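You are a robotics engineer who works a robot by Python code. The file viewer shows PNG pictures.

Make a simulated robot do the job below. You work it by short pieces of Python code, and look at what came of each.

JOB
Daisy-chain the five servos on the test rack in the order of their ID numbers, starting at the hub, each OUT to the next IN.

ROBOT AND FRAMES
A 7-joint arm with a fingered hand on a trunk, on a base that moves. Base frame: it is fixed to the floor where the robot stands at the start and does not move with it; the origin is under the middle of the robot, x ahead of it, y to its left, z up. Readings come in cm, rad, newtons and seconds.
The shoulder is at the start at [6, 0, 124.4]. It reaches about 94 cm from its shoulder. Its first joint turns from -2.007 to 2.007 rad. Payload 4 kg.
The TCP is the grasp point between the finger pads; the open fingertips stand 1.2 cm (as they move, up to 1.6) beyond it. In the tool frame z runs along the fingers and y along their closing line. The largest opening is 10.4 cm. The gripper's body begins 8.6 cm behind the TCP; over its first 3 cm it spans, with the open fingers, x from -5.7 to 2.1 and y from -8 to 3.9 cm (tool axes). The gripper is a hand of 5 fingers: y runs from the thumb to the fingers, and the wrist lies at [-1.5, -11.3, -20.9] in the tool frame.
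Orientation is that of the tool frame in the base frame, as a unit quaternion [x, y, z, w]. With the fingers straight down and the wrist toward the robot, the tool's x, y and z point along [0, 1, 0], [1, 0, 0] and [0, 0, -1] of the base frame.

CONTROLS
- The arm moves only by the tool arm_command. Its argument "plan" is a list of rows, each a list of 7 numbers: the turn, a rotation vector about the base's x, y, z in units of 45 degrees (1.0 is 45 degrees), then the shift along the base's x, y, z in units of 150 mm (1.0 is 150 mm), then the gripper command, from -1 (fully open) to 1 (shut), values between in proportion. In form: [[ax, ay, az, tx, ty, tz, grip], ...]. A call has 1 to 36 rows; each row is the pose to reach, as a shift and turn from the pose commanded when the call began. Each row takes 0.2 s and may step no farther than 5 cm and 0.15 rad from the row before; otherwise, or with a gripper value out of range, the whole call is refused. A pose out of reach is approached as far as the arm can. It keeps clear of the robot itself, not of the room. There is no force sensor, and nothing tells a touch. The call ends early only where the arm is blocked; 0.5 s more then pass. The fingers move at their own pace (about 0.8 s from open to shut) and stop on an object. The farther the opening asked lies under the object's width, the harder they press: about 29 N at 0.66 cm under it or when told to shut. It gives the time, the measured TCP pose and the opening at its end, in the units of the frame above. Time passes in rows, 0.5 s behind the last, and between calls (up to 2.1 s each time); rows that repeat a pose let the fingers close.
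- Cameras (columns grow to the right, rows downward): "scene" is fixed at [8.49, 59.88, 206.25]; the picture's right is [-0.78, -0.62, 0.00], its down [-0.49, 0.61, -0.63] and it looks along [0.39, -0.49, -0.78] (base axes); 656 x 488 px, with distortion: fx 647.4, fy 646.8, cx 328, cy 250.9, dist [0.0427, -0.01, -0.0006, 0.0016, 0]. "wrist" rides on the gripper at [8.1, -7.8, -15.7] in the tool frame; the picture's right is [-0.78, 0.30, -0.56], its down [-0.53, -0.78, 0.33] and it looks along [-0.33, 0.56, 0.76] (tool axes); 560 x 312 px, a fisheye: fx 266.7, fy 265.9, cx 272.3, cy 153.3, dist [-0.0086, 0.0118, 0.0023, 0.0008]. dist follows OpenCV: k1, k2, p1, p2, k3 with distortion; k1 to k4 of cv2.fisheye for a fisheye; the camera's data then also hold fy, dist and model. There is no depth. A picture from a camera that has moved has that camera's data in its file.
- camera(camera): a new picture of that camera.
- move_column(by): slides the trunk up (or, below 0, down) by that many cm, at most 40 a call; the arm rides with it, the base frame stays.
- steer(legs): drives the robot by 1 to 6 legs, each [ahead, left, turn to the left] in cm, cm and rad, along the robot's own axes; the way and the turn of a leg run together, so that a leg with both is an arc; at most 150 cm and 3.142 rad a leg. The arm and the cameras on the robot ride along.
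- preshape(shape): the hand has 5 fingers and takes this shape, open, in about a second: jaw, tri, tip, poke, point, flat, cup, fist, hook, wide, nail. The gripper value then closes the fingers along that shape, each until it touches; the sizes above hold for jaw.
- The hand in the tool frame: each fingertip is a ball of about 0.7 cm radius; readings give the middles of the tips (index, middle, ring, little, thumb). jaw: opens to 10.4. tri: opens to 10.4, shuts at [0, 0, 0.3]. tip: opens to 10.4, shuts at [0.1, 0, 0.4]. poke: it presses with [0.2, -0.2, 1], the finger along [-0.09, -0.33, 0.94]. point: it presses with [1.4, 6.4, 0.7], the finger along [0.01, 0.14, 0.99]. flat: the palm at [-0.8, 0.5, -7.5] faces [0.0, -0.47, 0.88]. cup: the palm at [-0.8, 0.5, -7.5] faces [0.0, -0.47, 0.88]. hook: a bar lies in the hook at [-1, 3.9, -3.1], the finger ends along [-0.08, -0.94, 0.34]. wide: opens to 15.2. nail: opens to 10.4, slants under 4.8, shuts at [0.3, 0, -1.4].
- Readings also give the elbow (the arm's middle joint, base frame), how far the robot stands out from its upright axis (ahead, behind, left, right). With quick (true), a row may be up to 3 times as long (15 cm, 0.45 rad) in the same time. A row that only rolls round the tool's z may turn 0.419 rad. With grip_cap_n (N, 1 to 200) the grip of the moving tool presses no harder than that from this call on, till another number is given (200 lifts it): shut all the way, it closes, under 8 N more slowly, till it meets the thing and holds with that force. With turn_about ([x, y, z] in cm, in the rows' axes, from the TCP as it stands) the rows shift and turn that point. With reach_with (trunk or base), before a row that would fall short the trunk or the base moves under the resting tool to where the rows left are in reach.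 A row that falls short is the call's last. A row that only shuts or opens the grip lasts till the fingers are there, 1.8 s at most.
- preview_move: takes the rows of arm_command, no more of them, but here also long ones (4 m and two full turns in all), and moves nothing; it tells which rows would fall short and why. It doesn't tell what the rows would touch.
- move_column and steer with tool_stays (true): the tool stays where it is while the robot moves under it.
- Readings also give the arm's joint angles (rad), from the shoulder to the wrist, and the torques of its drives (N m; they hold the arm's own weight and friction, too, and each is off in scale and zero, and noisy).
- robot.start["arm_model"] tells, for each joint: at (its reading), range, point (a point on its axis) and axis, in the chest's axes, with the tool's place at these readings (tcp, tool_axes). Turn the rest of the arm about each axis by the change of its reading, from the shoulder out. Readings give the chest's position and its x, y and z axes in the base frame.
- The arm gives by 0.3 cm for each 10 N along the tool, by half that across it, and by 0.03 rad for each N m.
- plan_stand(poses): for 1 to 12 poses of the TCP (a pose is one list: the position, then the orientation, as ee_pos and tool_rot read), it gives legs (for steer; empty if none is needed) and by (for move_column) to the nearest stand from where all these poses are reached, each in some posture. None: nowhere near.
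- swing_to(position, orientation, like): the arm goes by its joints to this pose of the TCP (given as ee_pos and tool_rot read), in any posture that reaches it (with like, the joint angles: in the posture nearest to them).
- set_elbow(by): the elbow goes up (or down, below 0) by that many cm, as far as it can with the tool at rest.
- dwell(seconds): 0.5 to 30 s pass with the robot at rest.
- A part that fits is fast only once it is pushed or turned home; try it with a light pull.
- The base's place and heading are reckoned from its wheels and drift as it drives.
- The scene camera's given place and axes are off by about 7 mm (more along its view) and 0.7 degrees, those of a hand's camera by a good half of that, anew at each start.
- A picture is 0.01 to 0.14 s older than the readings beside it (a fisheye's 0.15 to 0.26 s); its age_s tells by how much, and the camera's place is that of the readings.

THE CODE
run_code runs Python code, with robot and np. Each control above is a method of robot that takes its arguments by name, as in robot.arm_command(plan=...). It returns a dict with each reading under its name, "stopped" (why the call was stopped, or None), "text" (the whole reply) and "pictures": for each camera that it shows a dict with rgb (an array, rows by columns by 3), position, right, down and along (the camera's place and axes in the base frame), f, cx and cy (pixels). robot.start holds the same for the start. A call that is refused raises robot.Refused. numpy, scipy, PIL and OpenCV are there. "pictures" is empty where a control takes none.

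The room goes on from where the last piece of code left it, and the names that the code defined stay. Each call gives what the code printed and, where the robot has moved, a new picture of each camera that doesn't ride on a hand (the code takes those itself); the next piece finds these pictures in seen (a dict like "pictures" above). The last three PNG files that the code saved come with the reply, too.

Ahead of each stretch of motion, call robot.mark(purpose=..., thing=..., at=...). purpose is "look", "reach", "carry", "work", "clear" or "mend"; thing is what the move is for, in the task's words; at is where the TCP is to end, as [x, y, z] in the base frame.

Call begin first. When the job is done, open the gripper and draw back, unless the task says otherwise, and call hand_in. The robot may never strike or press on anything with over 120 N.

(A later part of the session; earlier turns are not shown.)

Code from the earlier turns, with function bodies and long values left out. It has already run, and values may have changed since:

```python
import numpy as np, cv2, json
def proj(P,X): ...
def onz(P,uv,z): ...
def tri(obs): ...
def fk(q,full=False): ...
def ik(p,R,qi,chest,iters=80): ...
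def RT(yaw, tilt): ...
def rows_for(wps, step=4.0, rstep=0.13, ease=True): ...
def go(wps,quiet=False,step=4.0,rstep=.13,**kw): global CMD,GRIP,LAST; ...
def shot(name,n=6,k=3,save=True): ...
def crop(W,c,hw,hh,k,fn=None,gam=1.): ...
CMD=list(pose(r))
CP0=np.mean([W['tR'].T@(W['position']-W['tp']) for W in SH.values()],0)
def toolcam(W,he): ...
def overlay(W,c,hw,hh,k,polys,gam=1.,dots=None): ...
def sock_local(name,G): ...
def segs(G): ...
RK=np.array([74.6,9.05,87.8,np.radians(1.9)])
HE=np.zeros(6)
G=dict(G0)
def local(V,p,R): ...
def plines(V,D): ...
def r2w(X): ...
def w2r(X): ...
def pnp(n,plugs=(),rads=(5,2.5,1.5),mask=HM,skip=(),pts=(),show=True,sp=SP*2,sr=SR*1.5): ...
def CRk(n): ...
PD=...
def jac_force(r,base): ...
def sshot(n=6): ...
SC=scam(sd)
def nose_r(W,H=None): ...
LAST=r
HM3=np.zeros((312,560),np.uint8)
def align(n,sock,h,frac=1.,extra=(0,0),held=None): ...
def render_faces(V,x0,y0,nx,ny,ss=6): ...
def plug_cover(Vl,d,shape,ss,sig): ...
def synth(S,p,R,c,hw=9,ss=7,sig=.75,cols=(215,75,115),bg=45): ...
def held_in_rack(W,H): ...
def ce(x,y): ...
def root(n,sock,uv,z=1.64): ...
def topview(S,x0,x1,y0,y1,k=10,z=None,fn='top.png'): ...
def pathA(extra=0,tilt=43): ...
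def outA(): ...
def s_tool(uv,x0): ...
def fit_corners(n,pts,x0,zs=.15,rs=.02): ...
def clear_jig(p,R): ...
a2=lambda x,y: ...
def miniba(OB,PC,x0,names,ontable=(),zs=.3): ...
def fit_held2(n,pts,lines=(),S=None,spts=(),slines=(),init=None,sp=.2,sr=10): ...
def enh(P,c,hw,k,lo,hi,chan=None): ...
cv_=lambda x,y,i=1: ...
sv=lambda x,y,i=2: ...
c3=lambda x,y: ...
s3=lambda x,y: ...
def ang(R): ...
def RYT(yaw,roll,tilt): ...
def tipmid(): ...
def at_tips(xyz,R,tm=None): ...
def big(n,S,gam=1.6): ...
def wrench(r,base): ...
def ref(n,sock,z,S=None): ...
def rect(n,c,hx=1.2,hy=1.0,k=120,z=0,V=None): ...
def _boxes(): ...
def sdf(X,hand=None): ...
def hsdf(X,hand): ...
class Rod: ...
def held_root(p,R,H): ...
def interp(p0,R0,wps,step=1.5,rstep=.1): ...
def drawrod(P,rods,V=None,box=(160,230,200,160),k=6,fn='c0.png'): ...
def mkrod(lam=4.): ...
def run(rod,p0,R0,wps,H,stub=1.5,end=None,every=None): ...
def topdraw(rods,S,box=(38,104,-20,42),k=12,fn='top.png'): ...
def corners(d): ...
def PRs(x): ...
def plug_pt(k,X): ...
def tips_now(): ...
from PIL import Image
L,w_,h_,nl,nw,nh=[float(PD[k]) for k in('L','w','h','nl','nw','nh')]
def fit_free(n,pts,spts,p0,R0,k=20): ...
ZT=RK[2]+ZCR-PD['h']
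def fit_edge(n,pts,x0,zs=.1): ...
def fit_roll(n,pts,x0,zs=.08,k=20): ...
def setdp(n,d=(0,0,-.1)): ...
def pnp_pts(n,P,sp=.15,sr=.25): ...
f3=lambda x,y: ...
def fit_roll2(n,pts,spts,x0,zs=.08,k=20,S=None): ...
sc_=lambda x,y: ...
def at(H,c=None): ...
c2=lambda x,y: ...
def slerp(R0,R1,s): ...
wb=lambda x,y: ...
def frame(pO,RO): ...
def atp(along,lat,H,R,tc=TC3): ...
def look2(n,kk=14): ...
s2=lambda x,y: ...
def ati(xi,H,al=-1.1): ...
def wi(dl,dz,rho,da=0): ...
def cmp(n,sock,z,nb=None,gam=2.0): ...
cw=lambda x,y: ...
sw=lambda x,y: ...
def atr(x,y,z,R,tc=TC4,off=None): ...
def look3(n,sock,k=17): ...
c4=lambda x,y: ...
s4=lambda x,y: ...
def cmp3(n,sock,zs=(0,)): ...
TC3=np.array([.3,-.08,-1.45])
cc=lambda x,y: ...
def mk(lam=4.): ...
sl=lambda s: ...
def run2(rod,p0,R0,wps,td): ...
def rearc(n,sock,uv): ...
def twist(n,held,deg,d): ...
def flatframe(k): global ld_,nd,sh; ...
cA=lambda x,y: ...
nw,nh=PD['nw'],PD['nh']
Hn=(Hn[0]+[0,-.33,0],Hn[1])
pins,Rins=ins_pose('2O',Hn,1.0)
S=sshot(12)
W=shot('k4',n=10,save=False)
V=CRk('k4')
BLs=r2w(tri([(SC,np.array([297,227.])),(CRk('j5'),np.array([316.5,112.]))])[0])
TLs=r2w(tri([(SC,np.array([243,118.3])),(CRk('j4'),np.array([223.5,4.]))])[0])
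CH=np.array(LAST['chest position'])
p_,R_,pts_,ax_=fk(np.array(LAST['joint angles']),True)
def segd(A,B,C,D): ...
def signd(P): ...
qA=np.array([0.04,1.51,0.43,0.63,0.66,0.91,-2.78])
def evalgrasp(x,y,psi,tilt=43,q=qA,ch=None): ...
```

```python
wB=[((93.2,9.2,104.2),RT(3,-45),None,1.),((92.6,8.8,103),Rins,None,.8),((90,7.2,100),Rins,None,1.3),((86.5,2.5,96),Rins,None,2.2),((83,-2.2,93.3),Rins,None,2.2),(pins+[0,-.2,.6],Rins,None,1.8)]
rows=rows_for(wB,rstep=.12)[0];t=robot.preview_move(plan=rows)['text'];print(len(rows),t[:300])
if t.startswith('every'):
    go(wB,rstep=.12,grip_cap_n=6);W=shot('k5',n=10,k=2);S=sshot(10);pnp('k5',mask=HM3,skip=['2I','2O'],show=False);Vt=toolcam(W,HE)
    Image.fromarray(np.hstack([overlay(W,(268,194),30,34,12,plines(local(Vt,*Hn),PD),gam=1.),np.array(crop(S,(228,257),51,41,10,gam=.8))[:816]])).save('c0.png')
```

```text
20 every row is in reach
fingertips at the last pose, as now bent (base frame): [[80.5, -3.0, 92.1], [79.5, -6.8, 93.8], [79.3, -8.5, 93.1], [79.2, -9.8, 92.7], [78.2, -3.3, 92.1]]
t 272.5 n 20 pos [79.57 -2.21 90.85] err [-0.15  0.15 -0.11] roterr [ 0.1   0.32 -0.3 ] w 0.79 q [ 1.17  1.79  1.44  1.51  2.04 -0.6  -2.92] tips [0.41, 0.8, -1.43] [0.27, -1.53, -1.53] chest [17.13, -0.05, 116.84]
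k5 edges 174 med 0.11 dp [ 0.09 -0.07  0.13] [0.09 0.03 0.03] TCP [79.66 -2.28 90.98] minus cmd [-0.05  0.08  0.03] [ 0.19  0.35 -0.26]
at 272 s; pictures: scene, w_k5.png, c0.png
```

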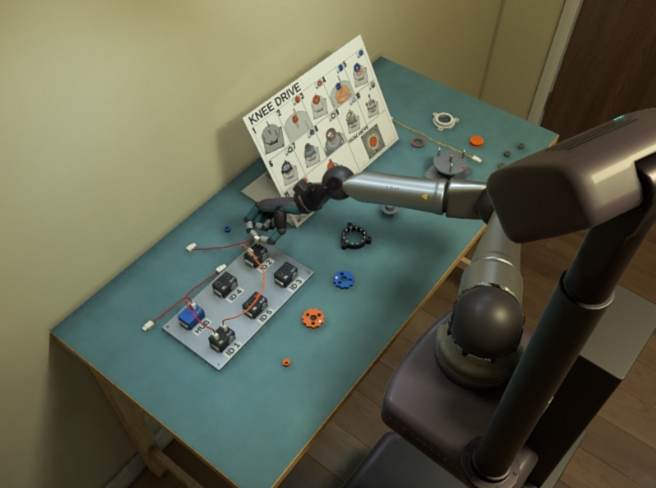

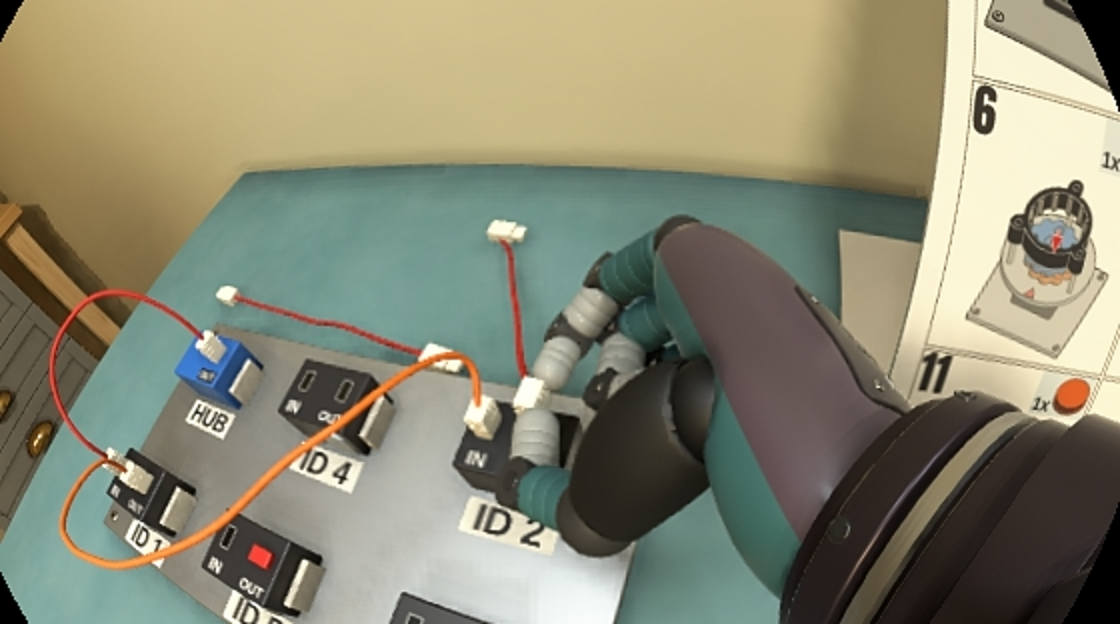

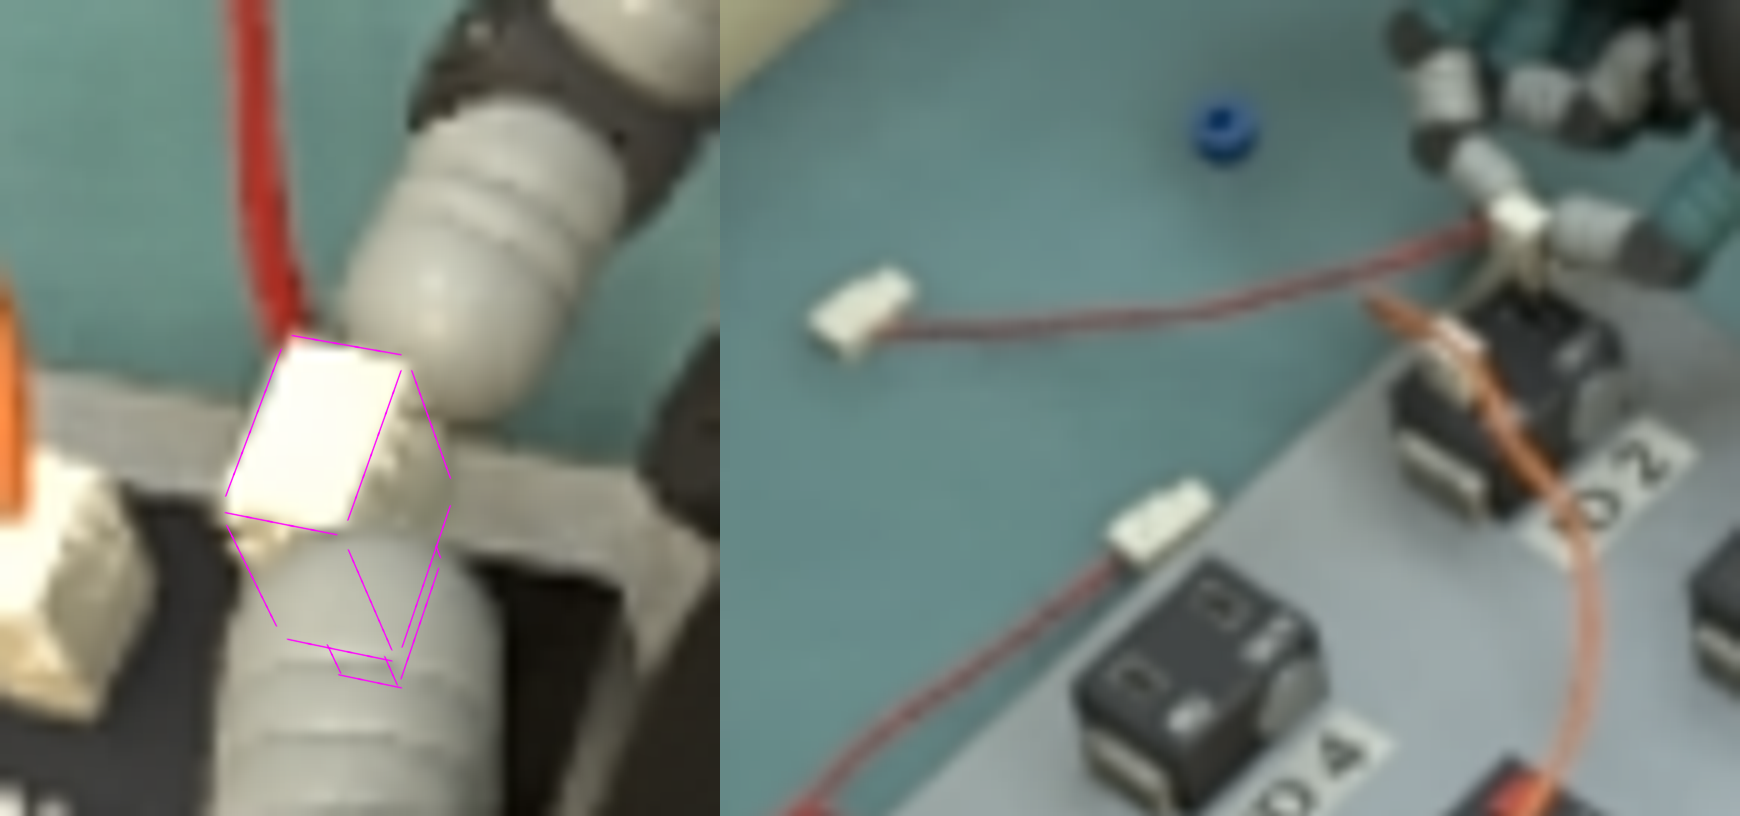

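```python
W=shot('k5',n=12,save=False);pnp('k5',mask=HM3,skip=['2I','2O'],show=False);S=sshot(16);W['S']=S;W['so']=np.round(proj(SC,sock_local('2O',G)+[0,0,2.2])[0]-12).astype(int)
big('k5',S,gam=1.6)
tip,Rp=nose_r(W,Hn);print(tip-sock_local('2O',G),Rp,W['so'])
pr=w2r(W['vp']+W['vR']@Hn[0])
Image.fromarray(overlay(S,W['so']+12,12,12,33,plines(local(SC,pr,Rp),PD)+[(proj(SC,[a,b]),(0,255,255)) for a,b,t,_,_ in segs(G) if t!='plate'],gam=.7)).save('c1.png')
```

```text
k5 edges 174 med 0.1 dp [ 0.09 -0.07  0.13] [0.09 0.03 0.04] TCP [79.66 -2.28 90.98] minus cmd [-0.05  0.08  0.02] [ 0.19  0.35 -0.26]
[-0.06 -0.11  1.63] [[-0.01  1.   -0.  ]
 [ 0.   -0.   -1.  ]
 [-1.   -0.01 -0.  ]] [245 229]
at 272 s; pictures: c0.png, c1.png
```

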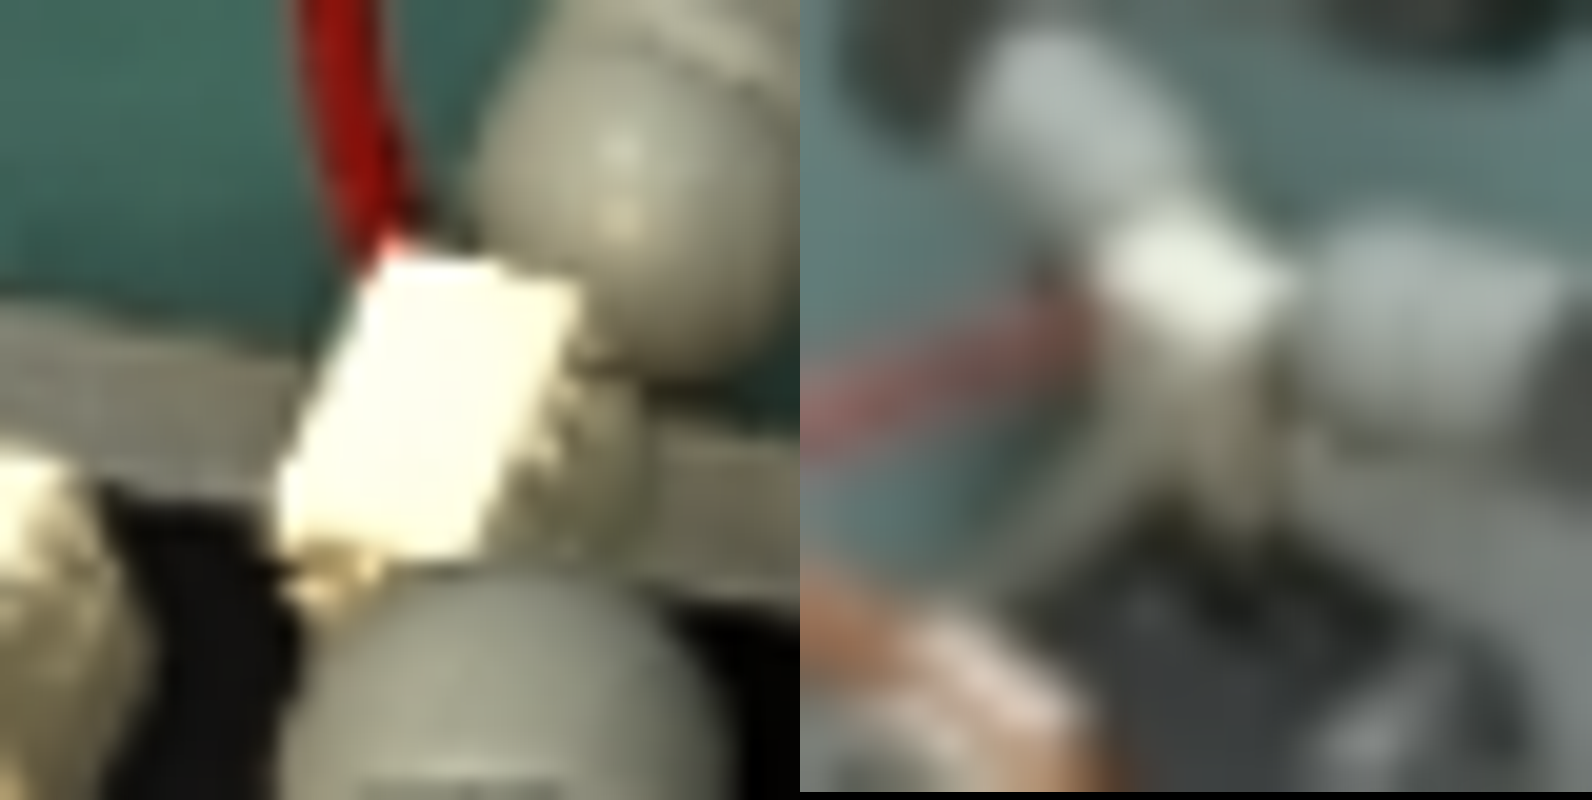

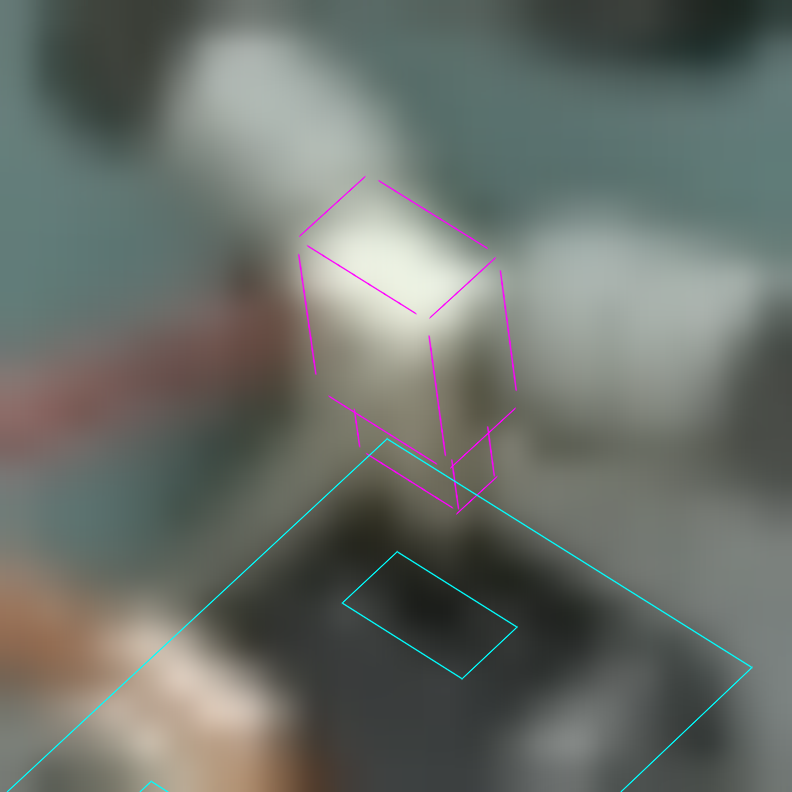

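```python
pts=[((-L,w_,-h_),c3(387,250),.35),((-L,w_,h_),c3(580,290),.35),((-L,-w_,h_),c3(472,568),.5),((-L,-w_,-h_),c3(272,528),.35),((0,w_,h_),c3(658,492),.4)]
spts=[((-L,w_,-h_),s3(1095,255),.4),((-L,w_,h_),s3(1178,195),.4),((-L,-w_,h_),s3(1305,280),.4),((-L,-w_,-h_),s3(1220,345),.4),((nl,-nw,-nh),s3(1247,548),.4)]
Hk=fit_held2('k5',pts,(),S,spts,init=Hn,sp=.2,sr=8);print(nose_r(W,Hk)[0]-sock_local('2O',G))
```

```text
res [-0.1 -1.   0.5 -0.8 -0.1  1.4 -0.3  1.1 -0.2  1.1 -0.5 -0.3 -1.3 -0.5 -1.2 -0.5 -0.3 -0.6 -0.5 -1.4]
rot(roll,pitch,yaw) [1.28 1.26 0.75] sd [0.03 0.03 0.05] [1.09 1.11 1.  ]
in rack: shoulder [  4.53 -11.84   2.18] nose tip [  4.53 -11.82   1.45] axis [ 0.01  0.03 -1.  ] width dir [ 1.   -0.03  0.01]
tips in plug [-1.38  1.07  0.36 -1.38 -1.25  0.58]
[ 0.03 -0.02  1.45]
at 272 s; pictures: c1.png
```

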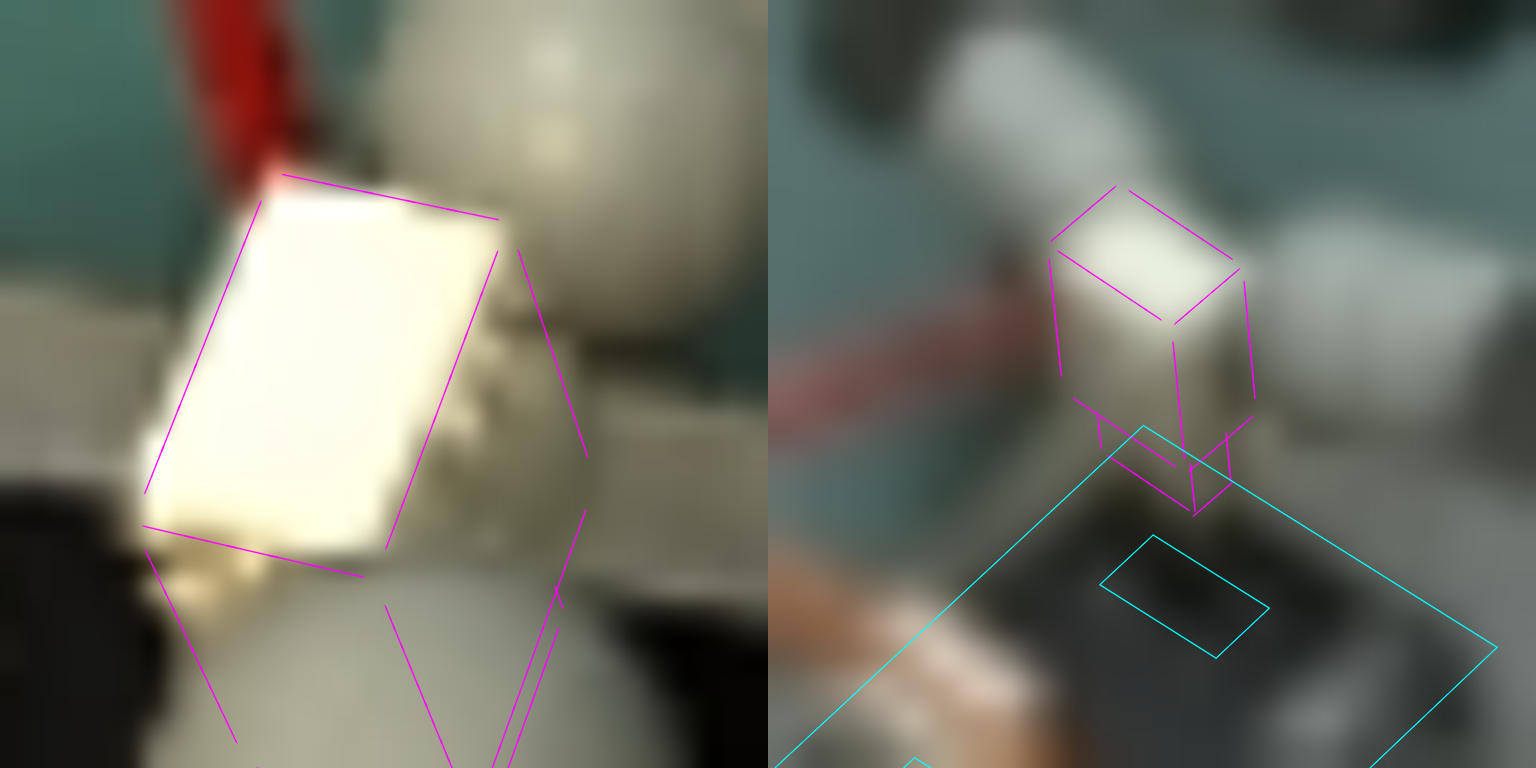

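```python
p,R=align('k5','2O',.25,.6)
robot.mark(purpose='work',thing='red lead A plug into ID 2 OUT',at=[float(x) for x in p-[0,0,1]])
go([(p,R,None,.45)],grip_cap_n=6);TQ=np.array(LAST['joint torques'])
def look5(n,sock,held,skip=()):
    W=shot(n,n=10,save=False);pnp(n,mask=HM3,skip=[sock,*skip],show=False);S=sshot(14);W['S']=S;W['so']=np.round(proj(SC,sock_local(sock,G)+[0,0,1.3])[0]-12).astype(int)
    tip,Rp=nose_r(W,held);pr=w2r(W['vp']+W['vR']@held[0]);print('nose rel socket',tip-sock_local(sock,G),'axis',Rp[:,0],'width',Rp[:,1]);big(n,S,gam=1.4)
    a=overlay(W,(263,196),20,20,20,plines(local(toolcam(W,HE),*held),PD),gam=1.2)
    b=overlay(S,W['so']+12,12,12,33,plines(local(SC,pr,Rp),PD)+[(proj(SC,[a_,b_]),(0,255,255)) for a_,b_,t,_,_ in segs(G) if t!='plate'],gam=.7)
    Image.fromarray(np.hstack([a,np.pad(b,((0,8),(0,0),(0,0)))])).save('c1.png');return W,S
W,S=look5('k6','2O',Hk,['2I'])
```

```text
turn [-0.88  0.21  0.93] nose shift [-0.03  0.02 -1.2 ]
t 273.6 n 3 pos [79.46 -2.25 89.68] err [-0.22  0.08 -0.07] roterr [ 0.19  0.08 -0.17] w 0.79 q [ 1.16  1.81  1.44  1.49  2.04 -0.61 -2.96] tips [0.41, 0.8, -1.43] [0.27, -1.53, -1.53] chest [17.13, -0.05, 116.84]
k6 edges 181 med 0.14 dp [ 0.12 -0.01  0.06] [0.18 0.26 0.01] TCP [79.58 -2.26 89.74] minus cmd [-0.11  0.06 -0.02] [ 0.37  0.34 -0.16]
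nose rel socket [-0.05 -0.01  0.21] axis [ 0.    0.01 -1.  ] width [ 1.   -0.01  0.  ]
at 274 s; pictures: scene, c0.png, c1.png
```

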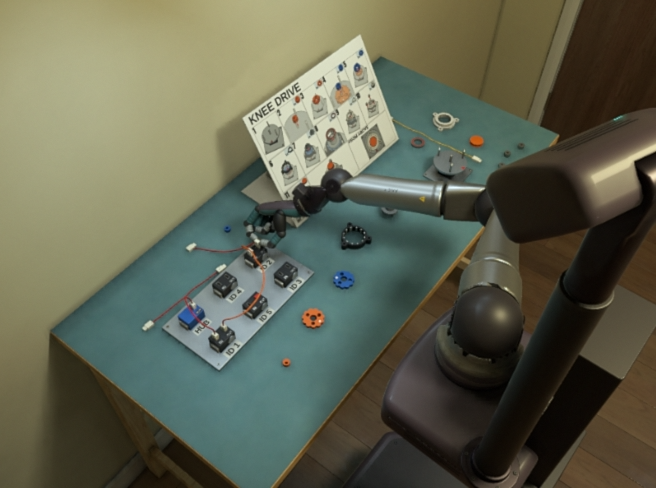

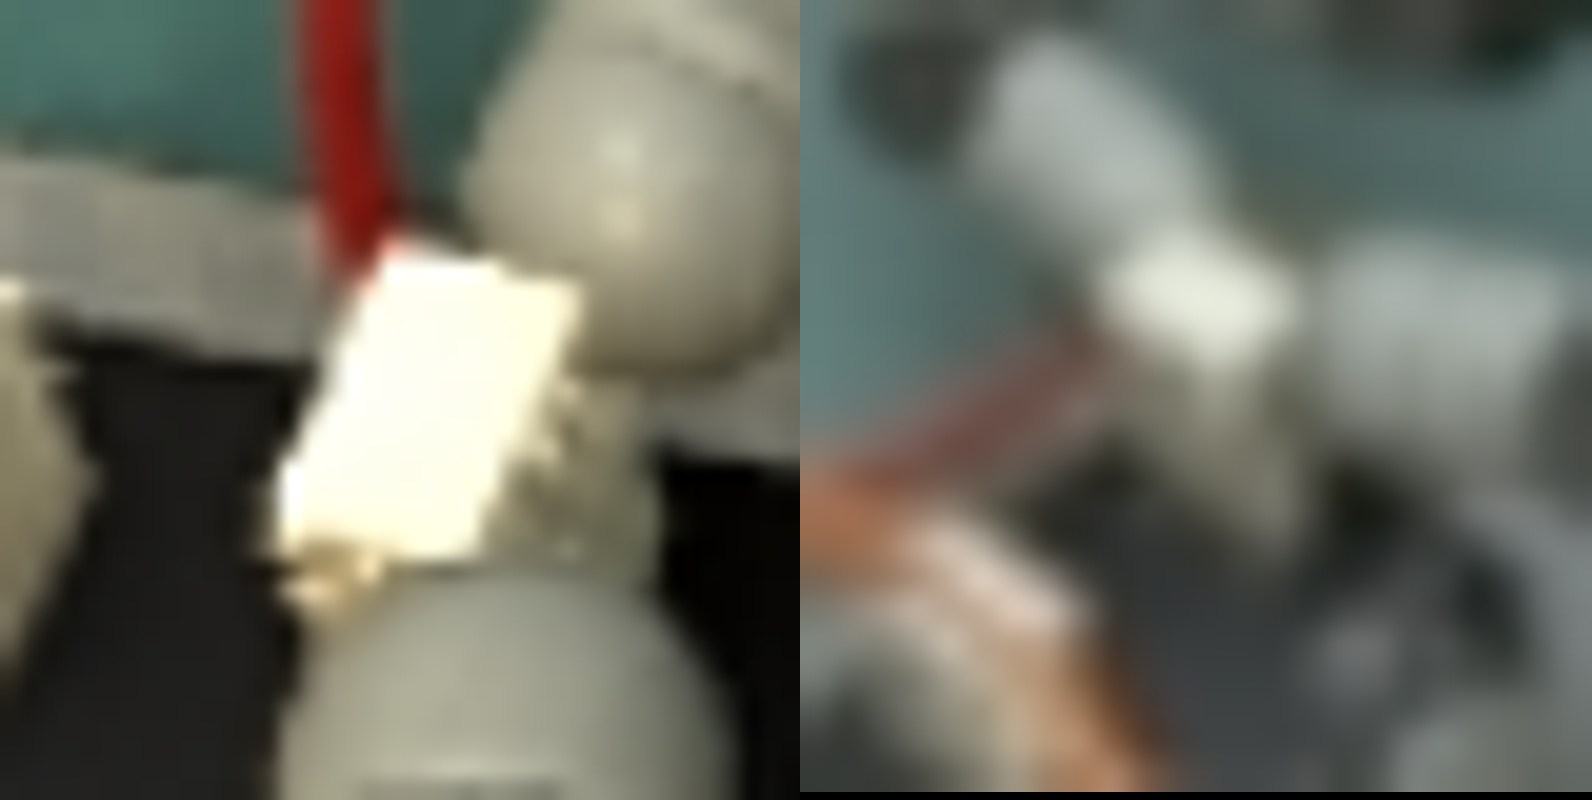

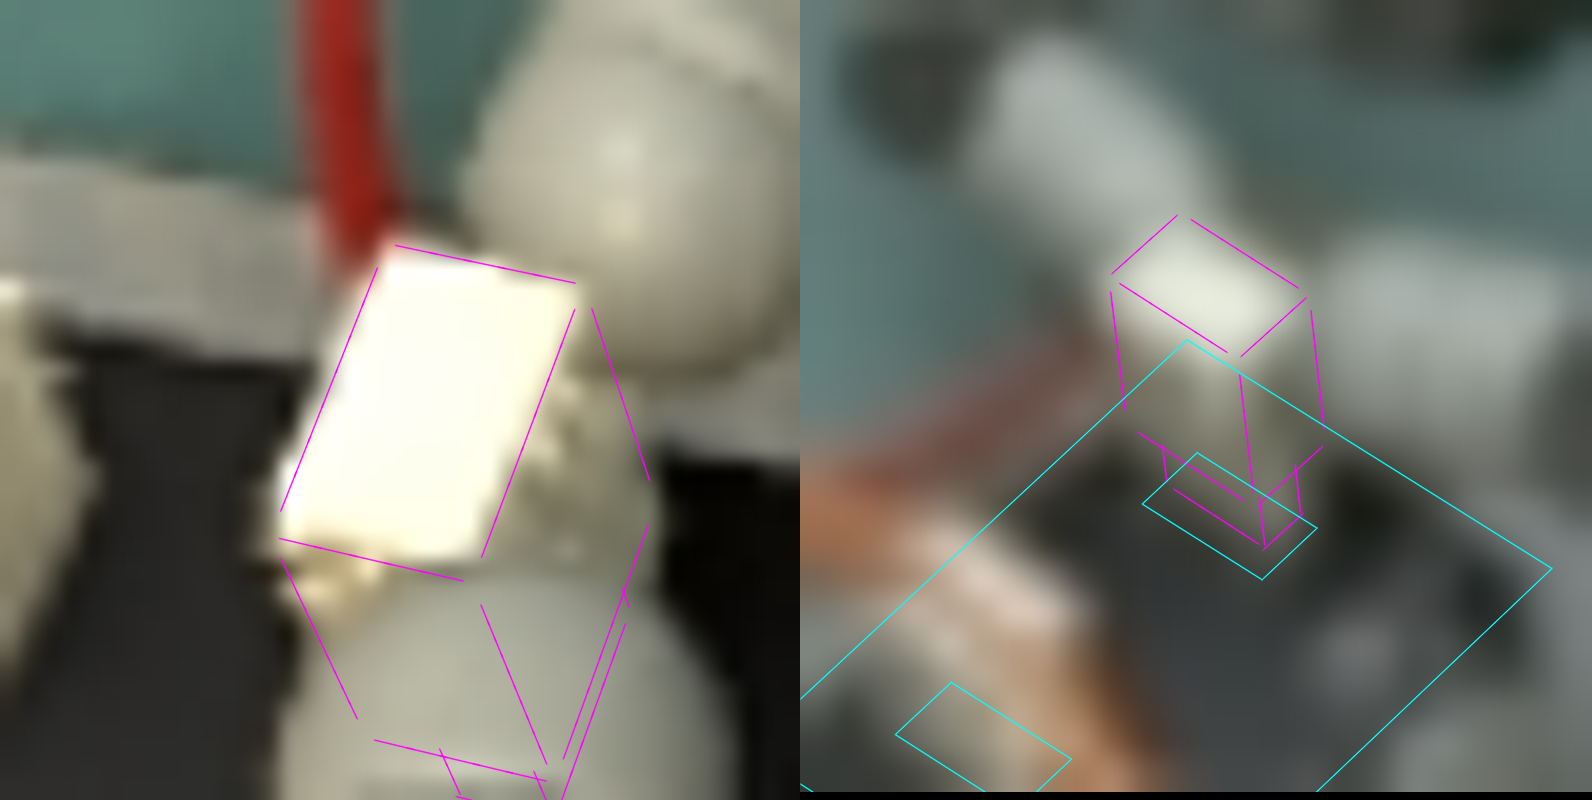

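```python
c=CMD[0].copy()
go([(c+[.07,-.01,-.15],None,None),(c+[.07,-.01,-.65],None,None,.17)],grip_cap_n=6);print('F',jac_force(LAST,TQ))
W,S=look5('k7','2O',Hk,['2I'])
```

```text
t 275.0 n 4 pos [79.74 -2.33 89.18] err [-0.01  0.01  0.08] roterr [ 0.12  0.07 -0.35] w 0.65 q [ 1.16  1.82  1.44  1.48  2.03 -0.61 -2.97] tips [0.29, 0.83, -1.2] [0.28, -1.45, -1.52] chest [17.15, -0.1, 116.73]
F [-1.73 -1.46  4.85]
k7 edges 191 med 0.13 dp [-0.07 -0.03  0.02] [-0.01  0.1   0.18] TCP [79.67 -2.36 89.2 ] minus cmd [-0.09 -0.02  0.09] [ 0.11  0.17 -0.17]
nose rel socket [ 0.04 -0.12 -0.33] axis [ 0.01  0.01 -1.  ] width [ 1.   -0.01  0.01]
at 275 s; pictures: scene, c0.png, c1.png
```

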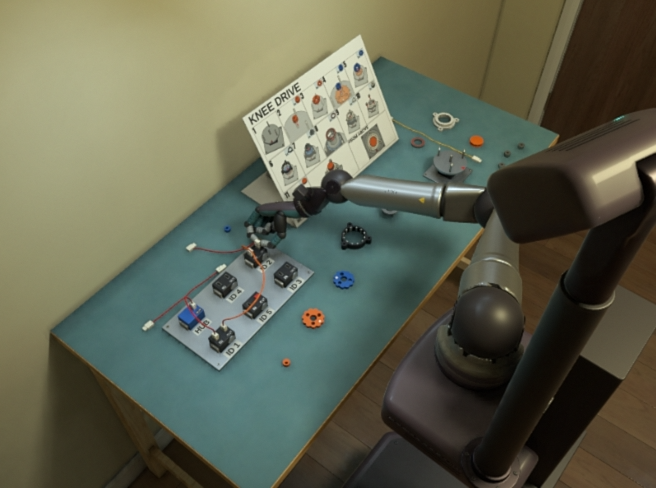

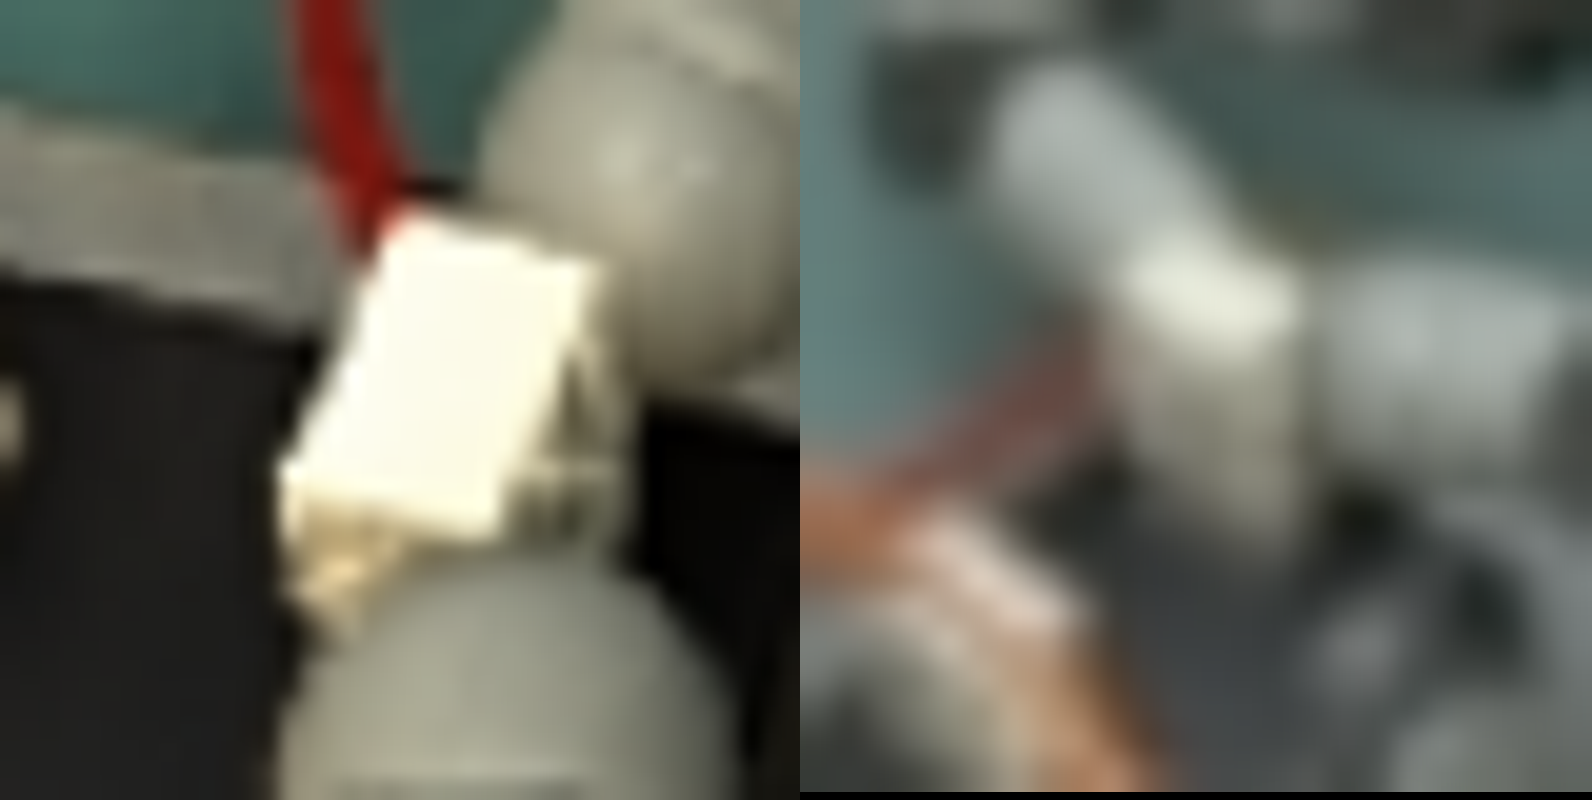

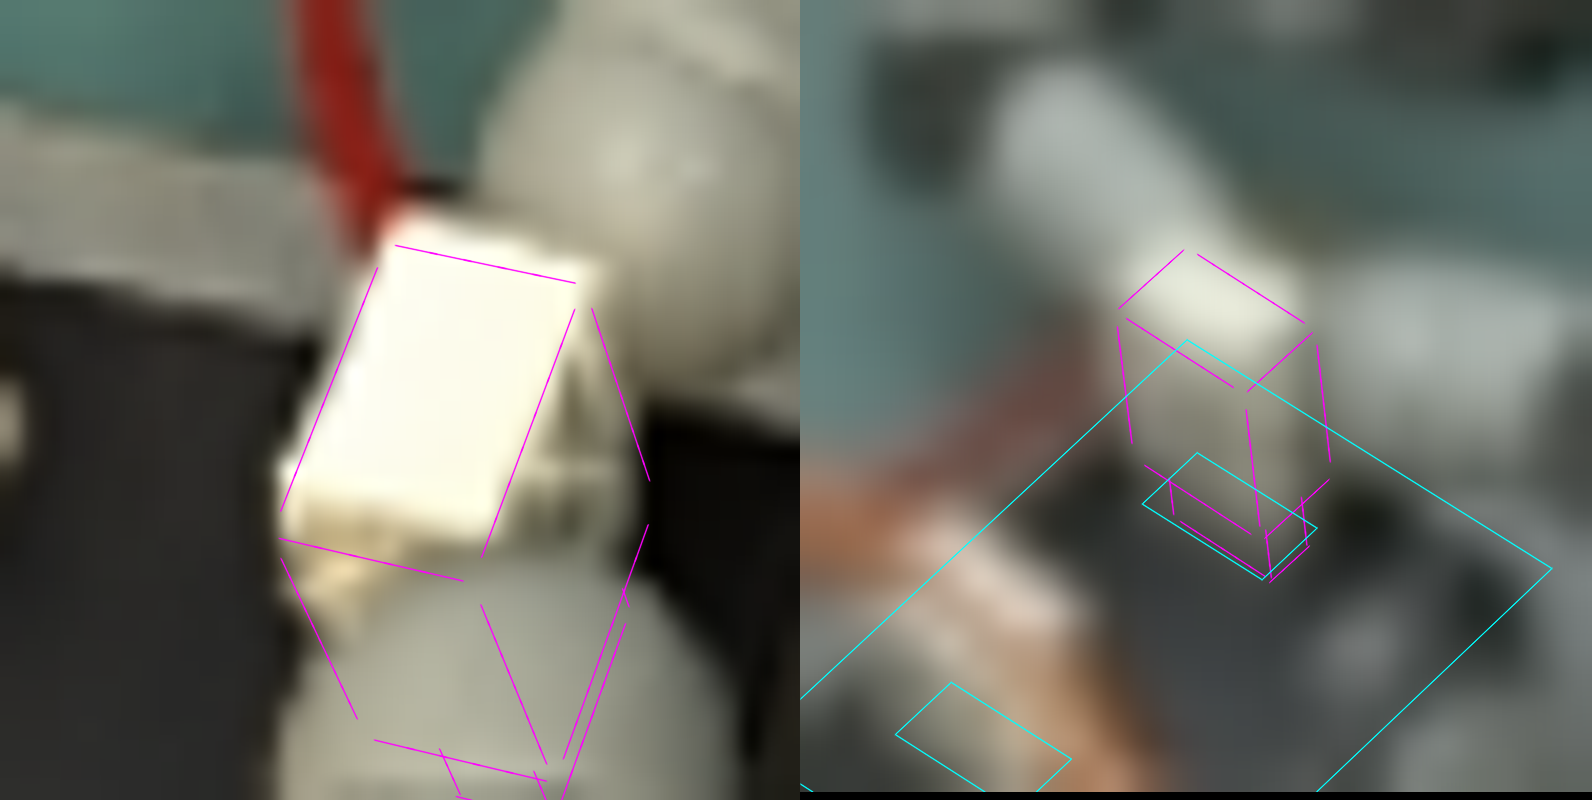

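```python
pts=[((-L,w_,-h_),c3(397,213),.35),((-L,w_,h_),c3(592,262),.35),((-L,-w_,h_),c3(492,545),.35),((-L,-w_,-h_),c3(276,497),.35),((0,w_,h_),c3(640,505),.6)]
spts=[((-L,w_,-h_),s3(1112,285),.4),((-L,w_,h_),s3(1190,228),.4),((-L,-w_,h_),s3(1315,300),.4),((-L,-w_,-h_),s3(1240,360),.4),((0,w_,-h_),s3(1125,445),.6)]
Hk2=fit_held2('k7',pts,[((-L,-w_,-h_),(0,-w_,-h_),c3(300,610),.5),((-L,w_,h_),(0,w_,h_),c3(636,420),.5)],S,spts,init=Hk,sp=.25,sr=10);print(nose_r(W,Hk2)[0]-sock_local('2O',G))
cmp('k7','2O',.62)
```

```text
res [-0.   0.2  0.7 -0.4 -1.   0.2  0.4 -0.  -0.  -0.3  1.  -1.   0.2  0.3 -0.3 -0.  -0.   0.   0.3  0.2  0.7  0.3]
rot(roll,pitch,yaw) [-0.64  2.68 -4.25] sd [0.04 0.04 0.05] [0.99 1.26 1.19]
in rack: shoulder [  4.45 -11.91   0.59] nose tip [  4.4  -11.87  -0.14] axis [-0.07  0.06 -1.  ] width dir [ 1.    0.   -0.07]
tips in plug [-1.03  1.1   0.26 -1.12 -1.19  0.51]
[-0.1  -0.07 -0.14]
at 275 s; pictures: c0.png, c1.png
```

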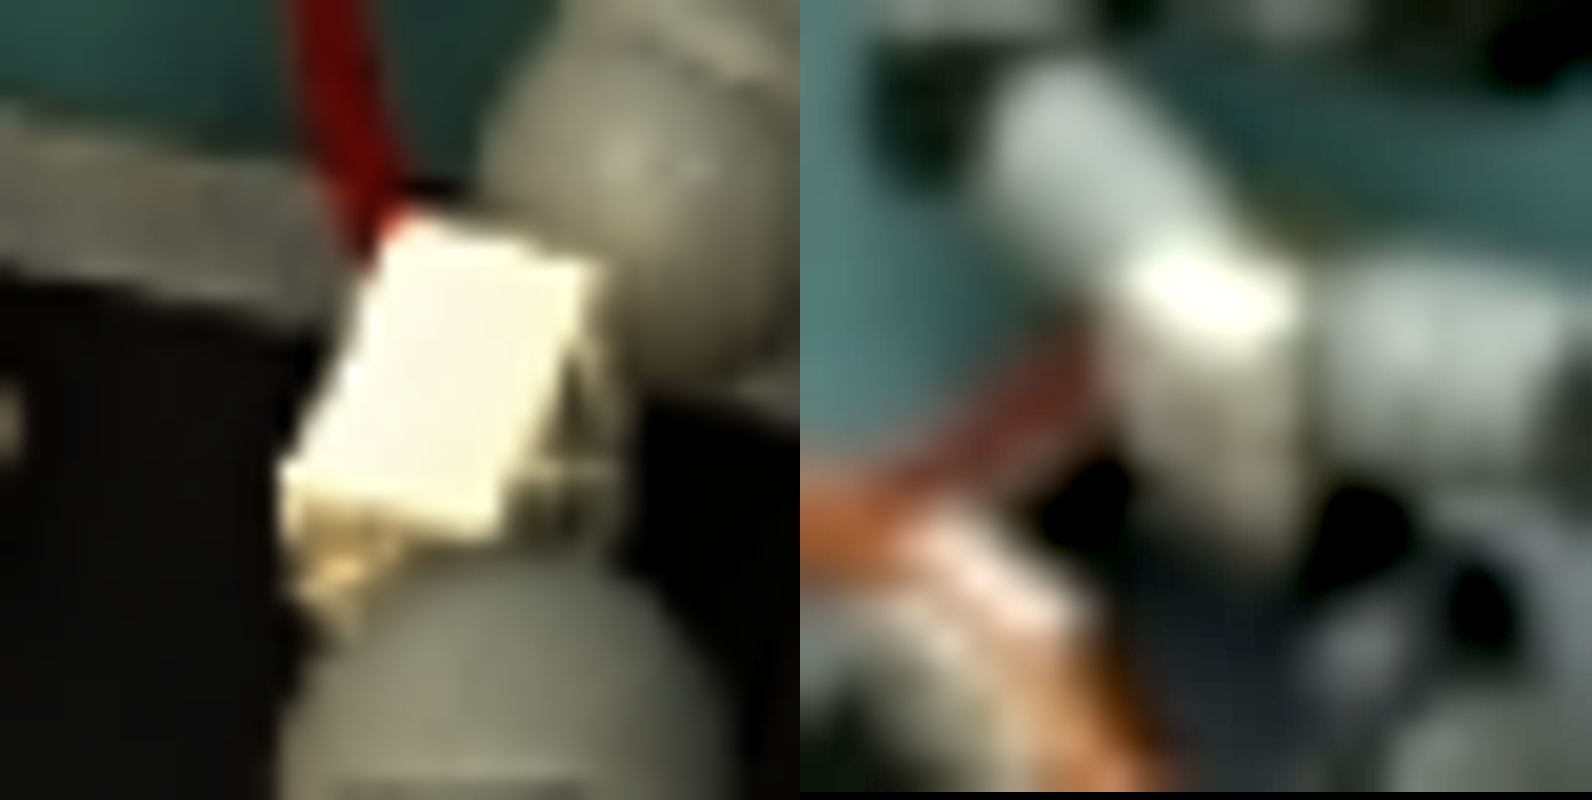

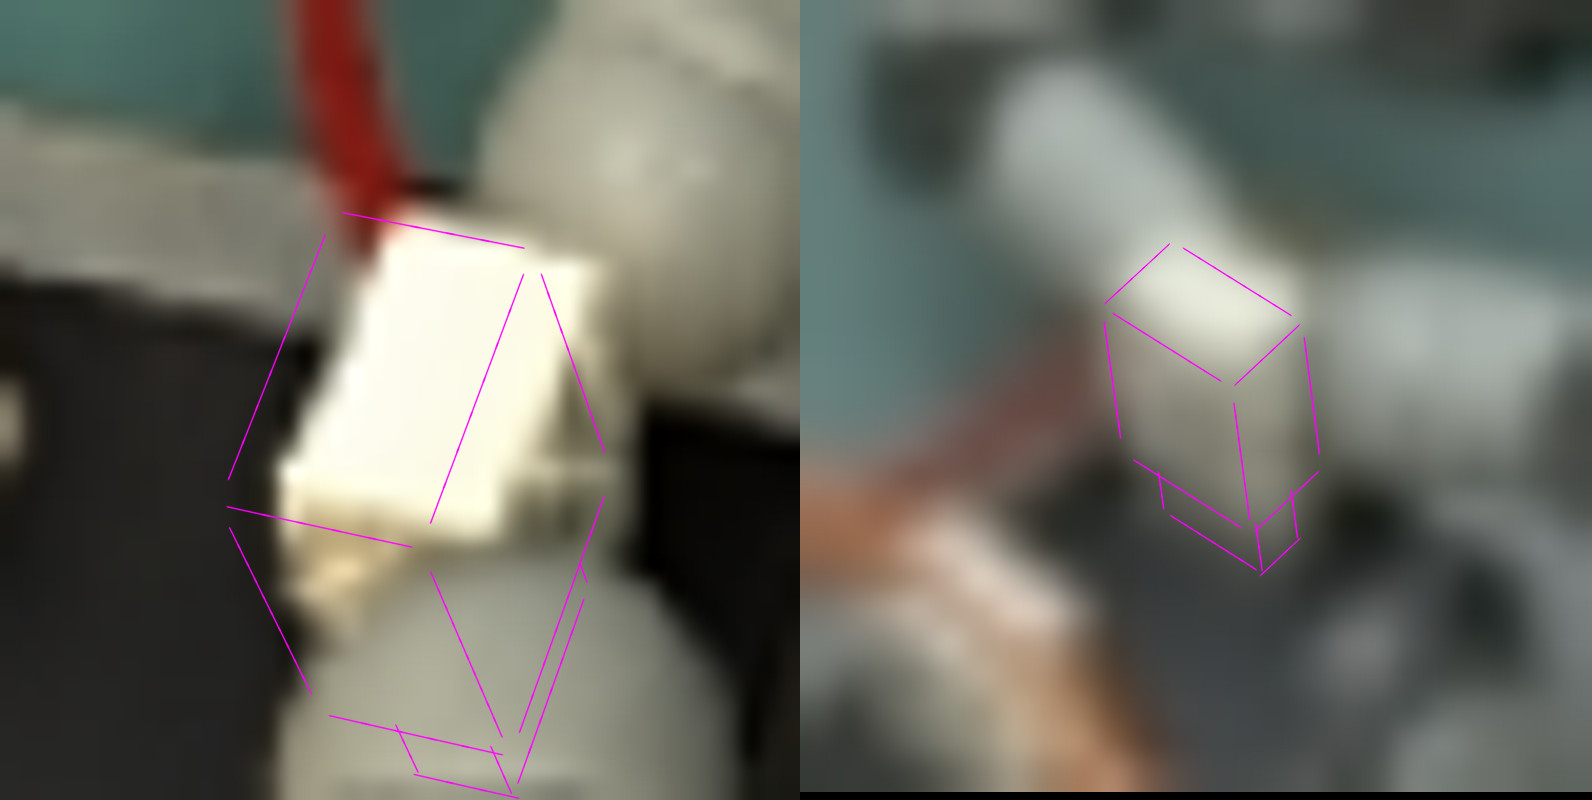

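```python
c=CMD[0].copy()
go([(c+[-.03,.22,0],None,None,.11),(c+[-.03,.24,-.3],None,None,.1)],grip_cap_n=11);print('F',jac_force(LAST,TQ))
W,S=look5('k8','2O',Hk2,['2I']);cmp('k8','2O',.45,gam=1.5)
```

```text
t 276.7 n 7 pos [79.66 -2.27 89.17] err [-0.06 -0.17  0.37] roterr [ 0.19 -0.07 -0.24] w 0.63 q [ 1.15  1.83  1.44  1.48  2.03 -0.6  -2.96] tips [0.29, 0.83, -1.2] [0.28, -1.35, -1.47] chest [17.11, -0.12, 116.73]
F [-2.42 -2.94  7.42]
k8 edges 188 med 0.12 dp [-0.    0.01 -0.07] [-0.1   0.15  0.02] TCP [79.66 -2.26 89.1 ] minus cmd [-0.07 -0.17  0.29] [ 0.09  0.08 -0.22]
nose rel socket [-0.1   0.02 -0.24] axis [-0.07  0.06 -1.  ] width [ 1.    0.   -0.07]
at 277 s; pictures: scene, c0.png, c1.png
```

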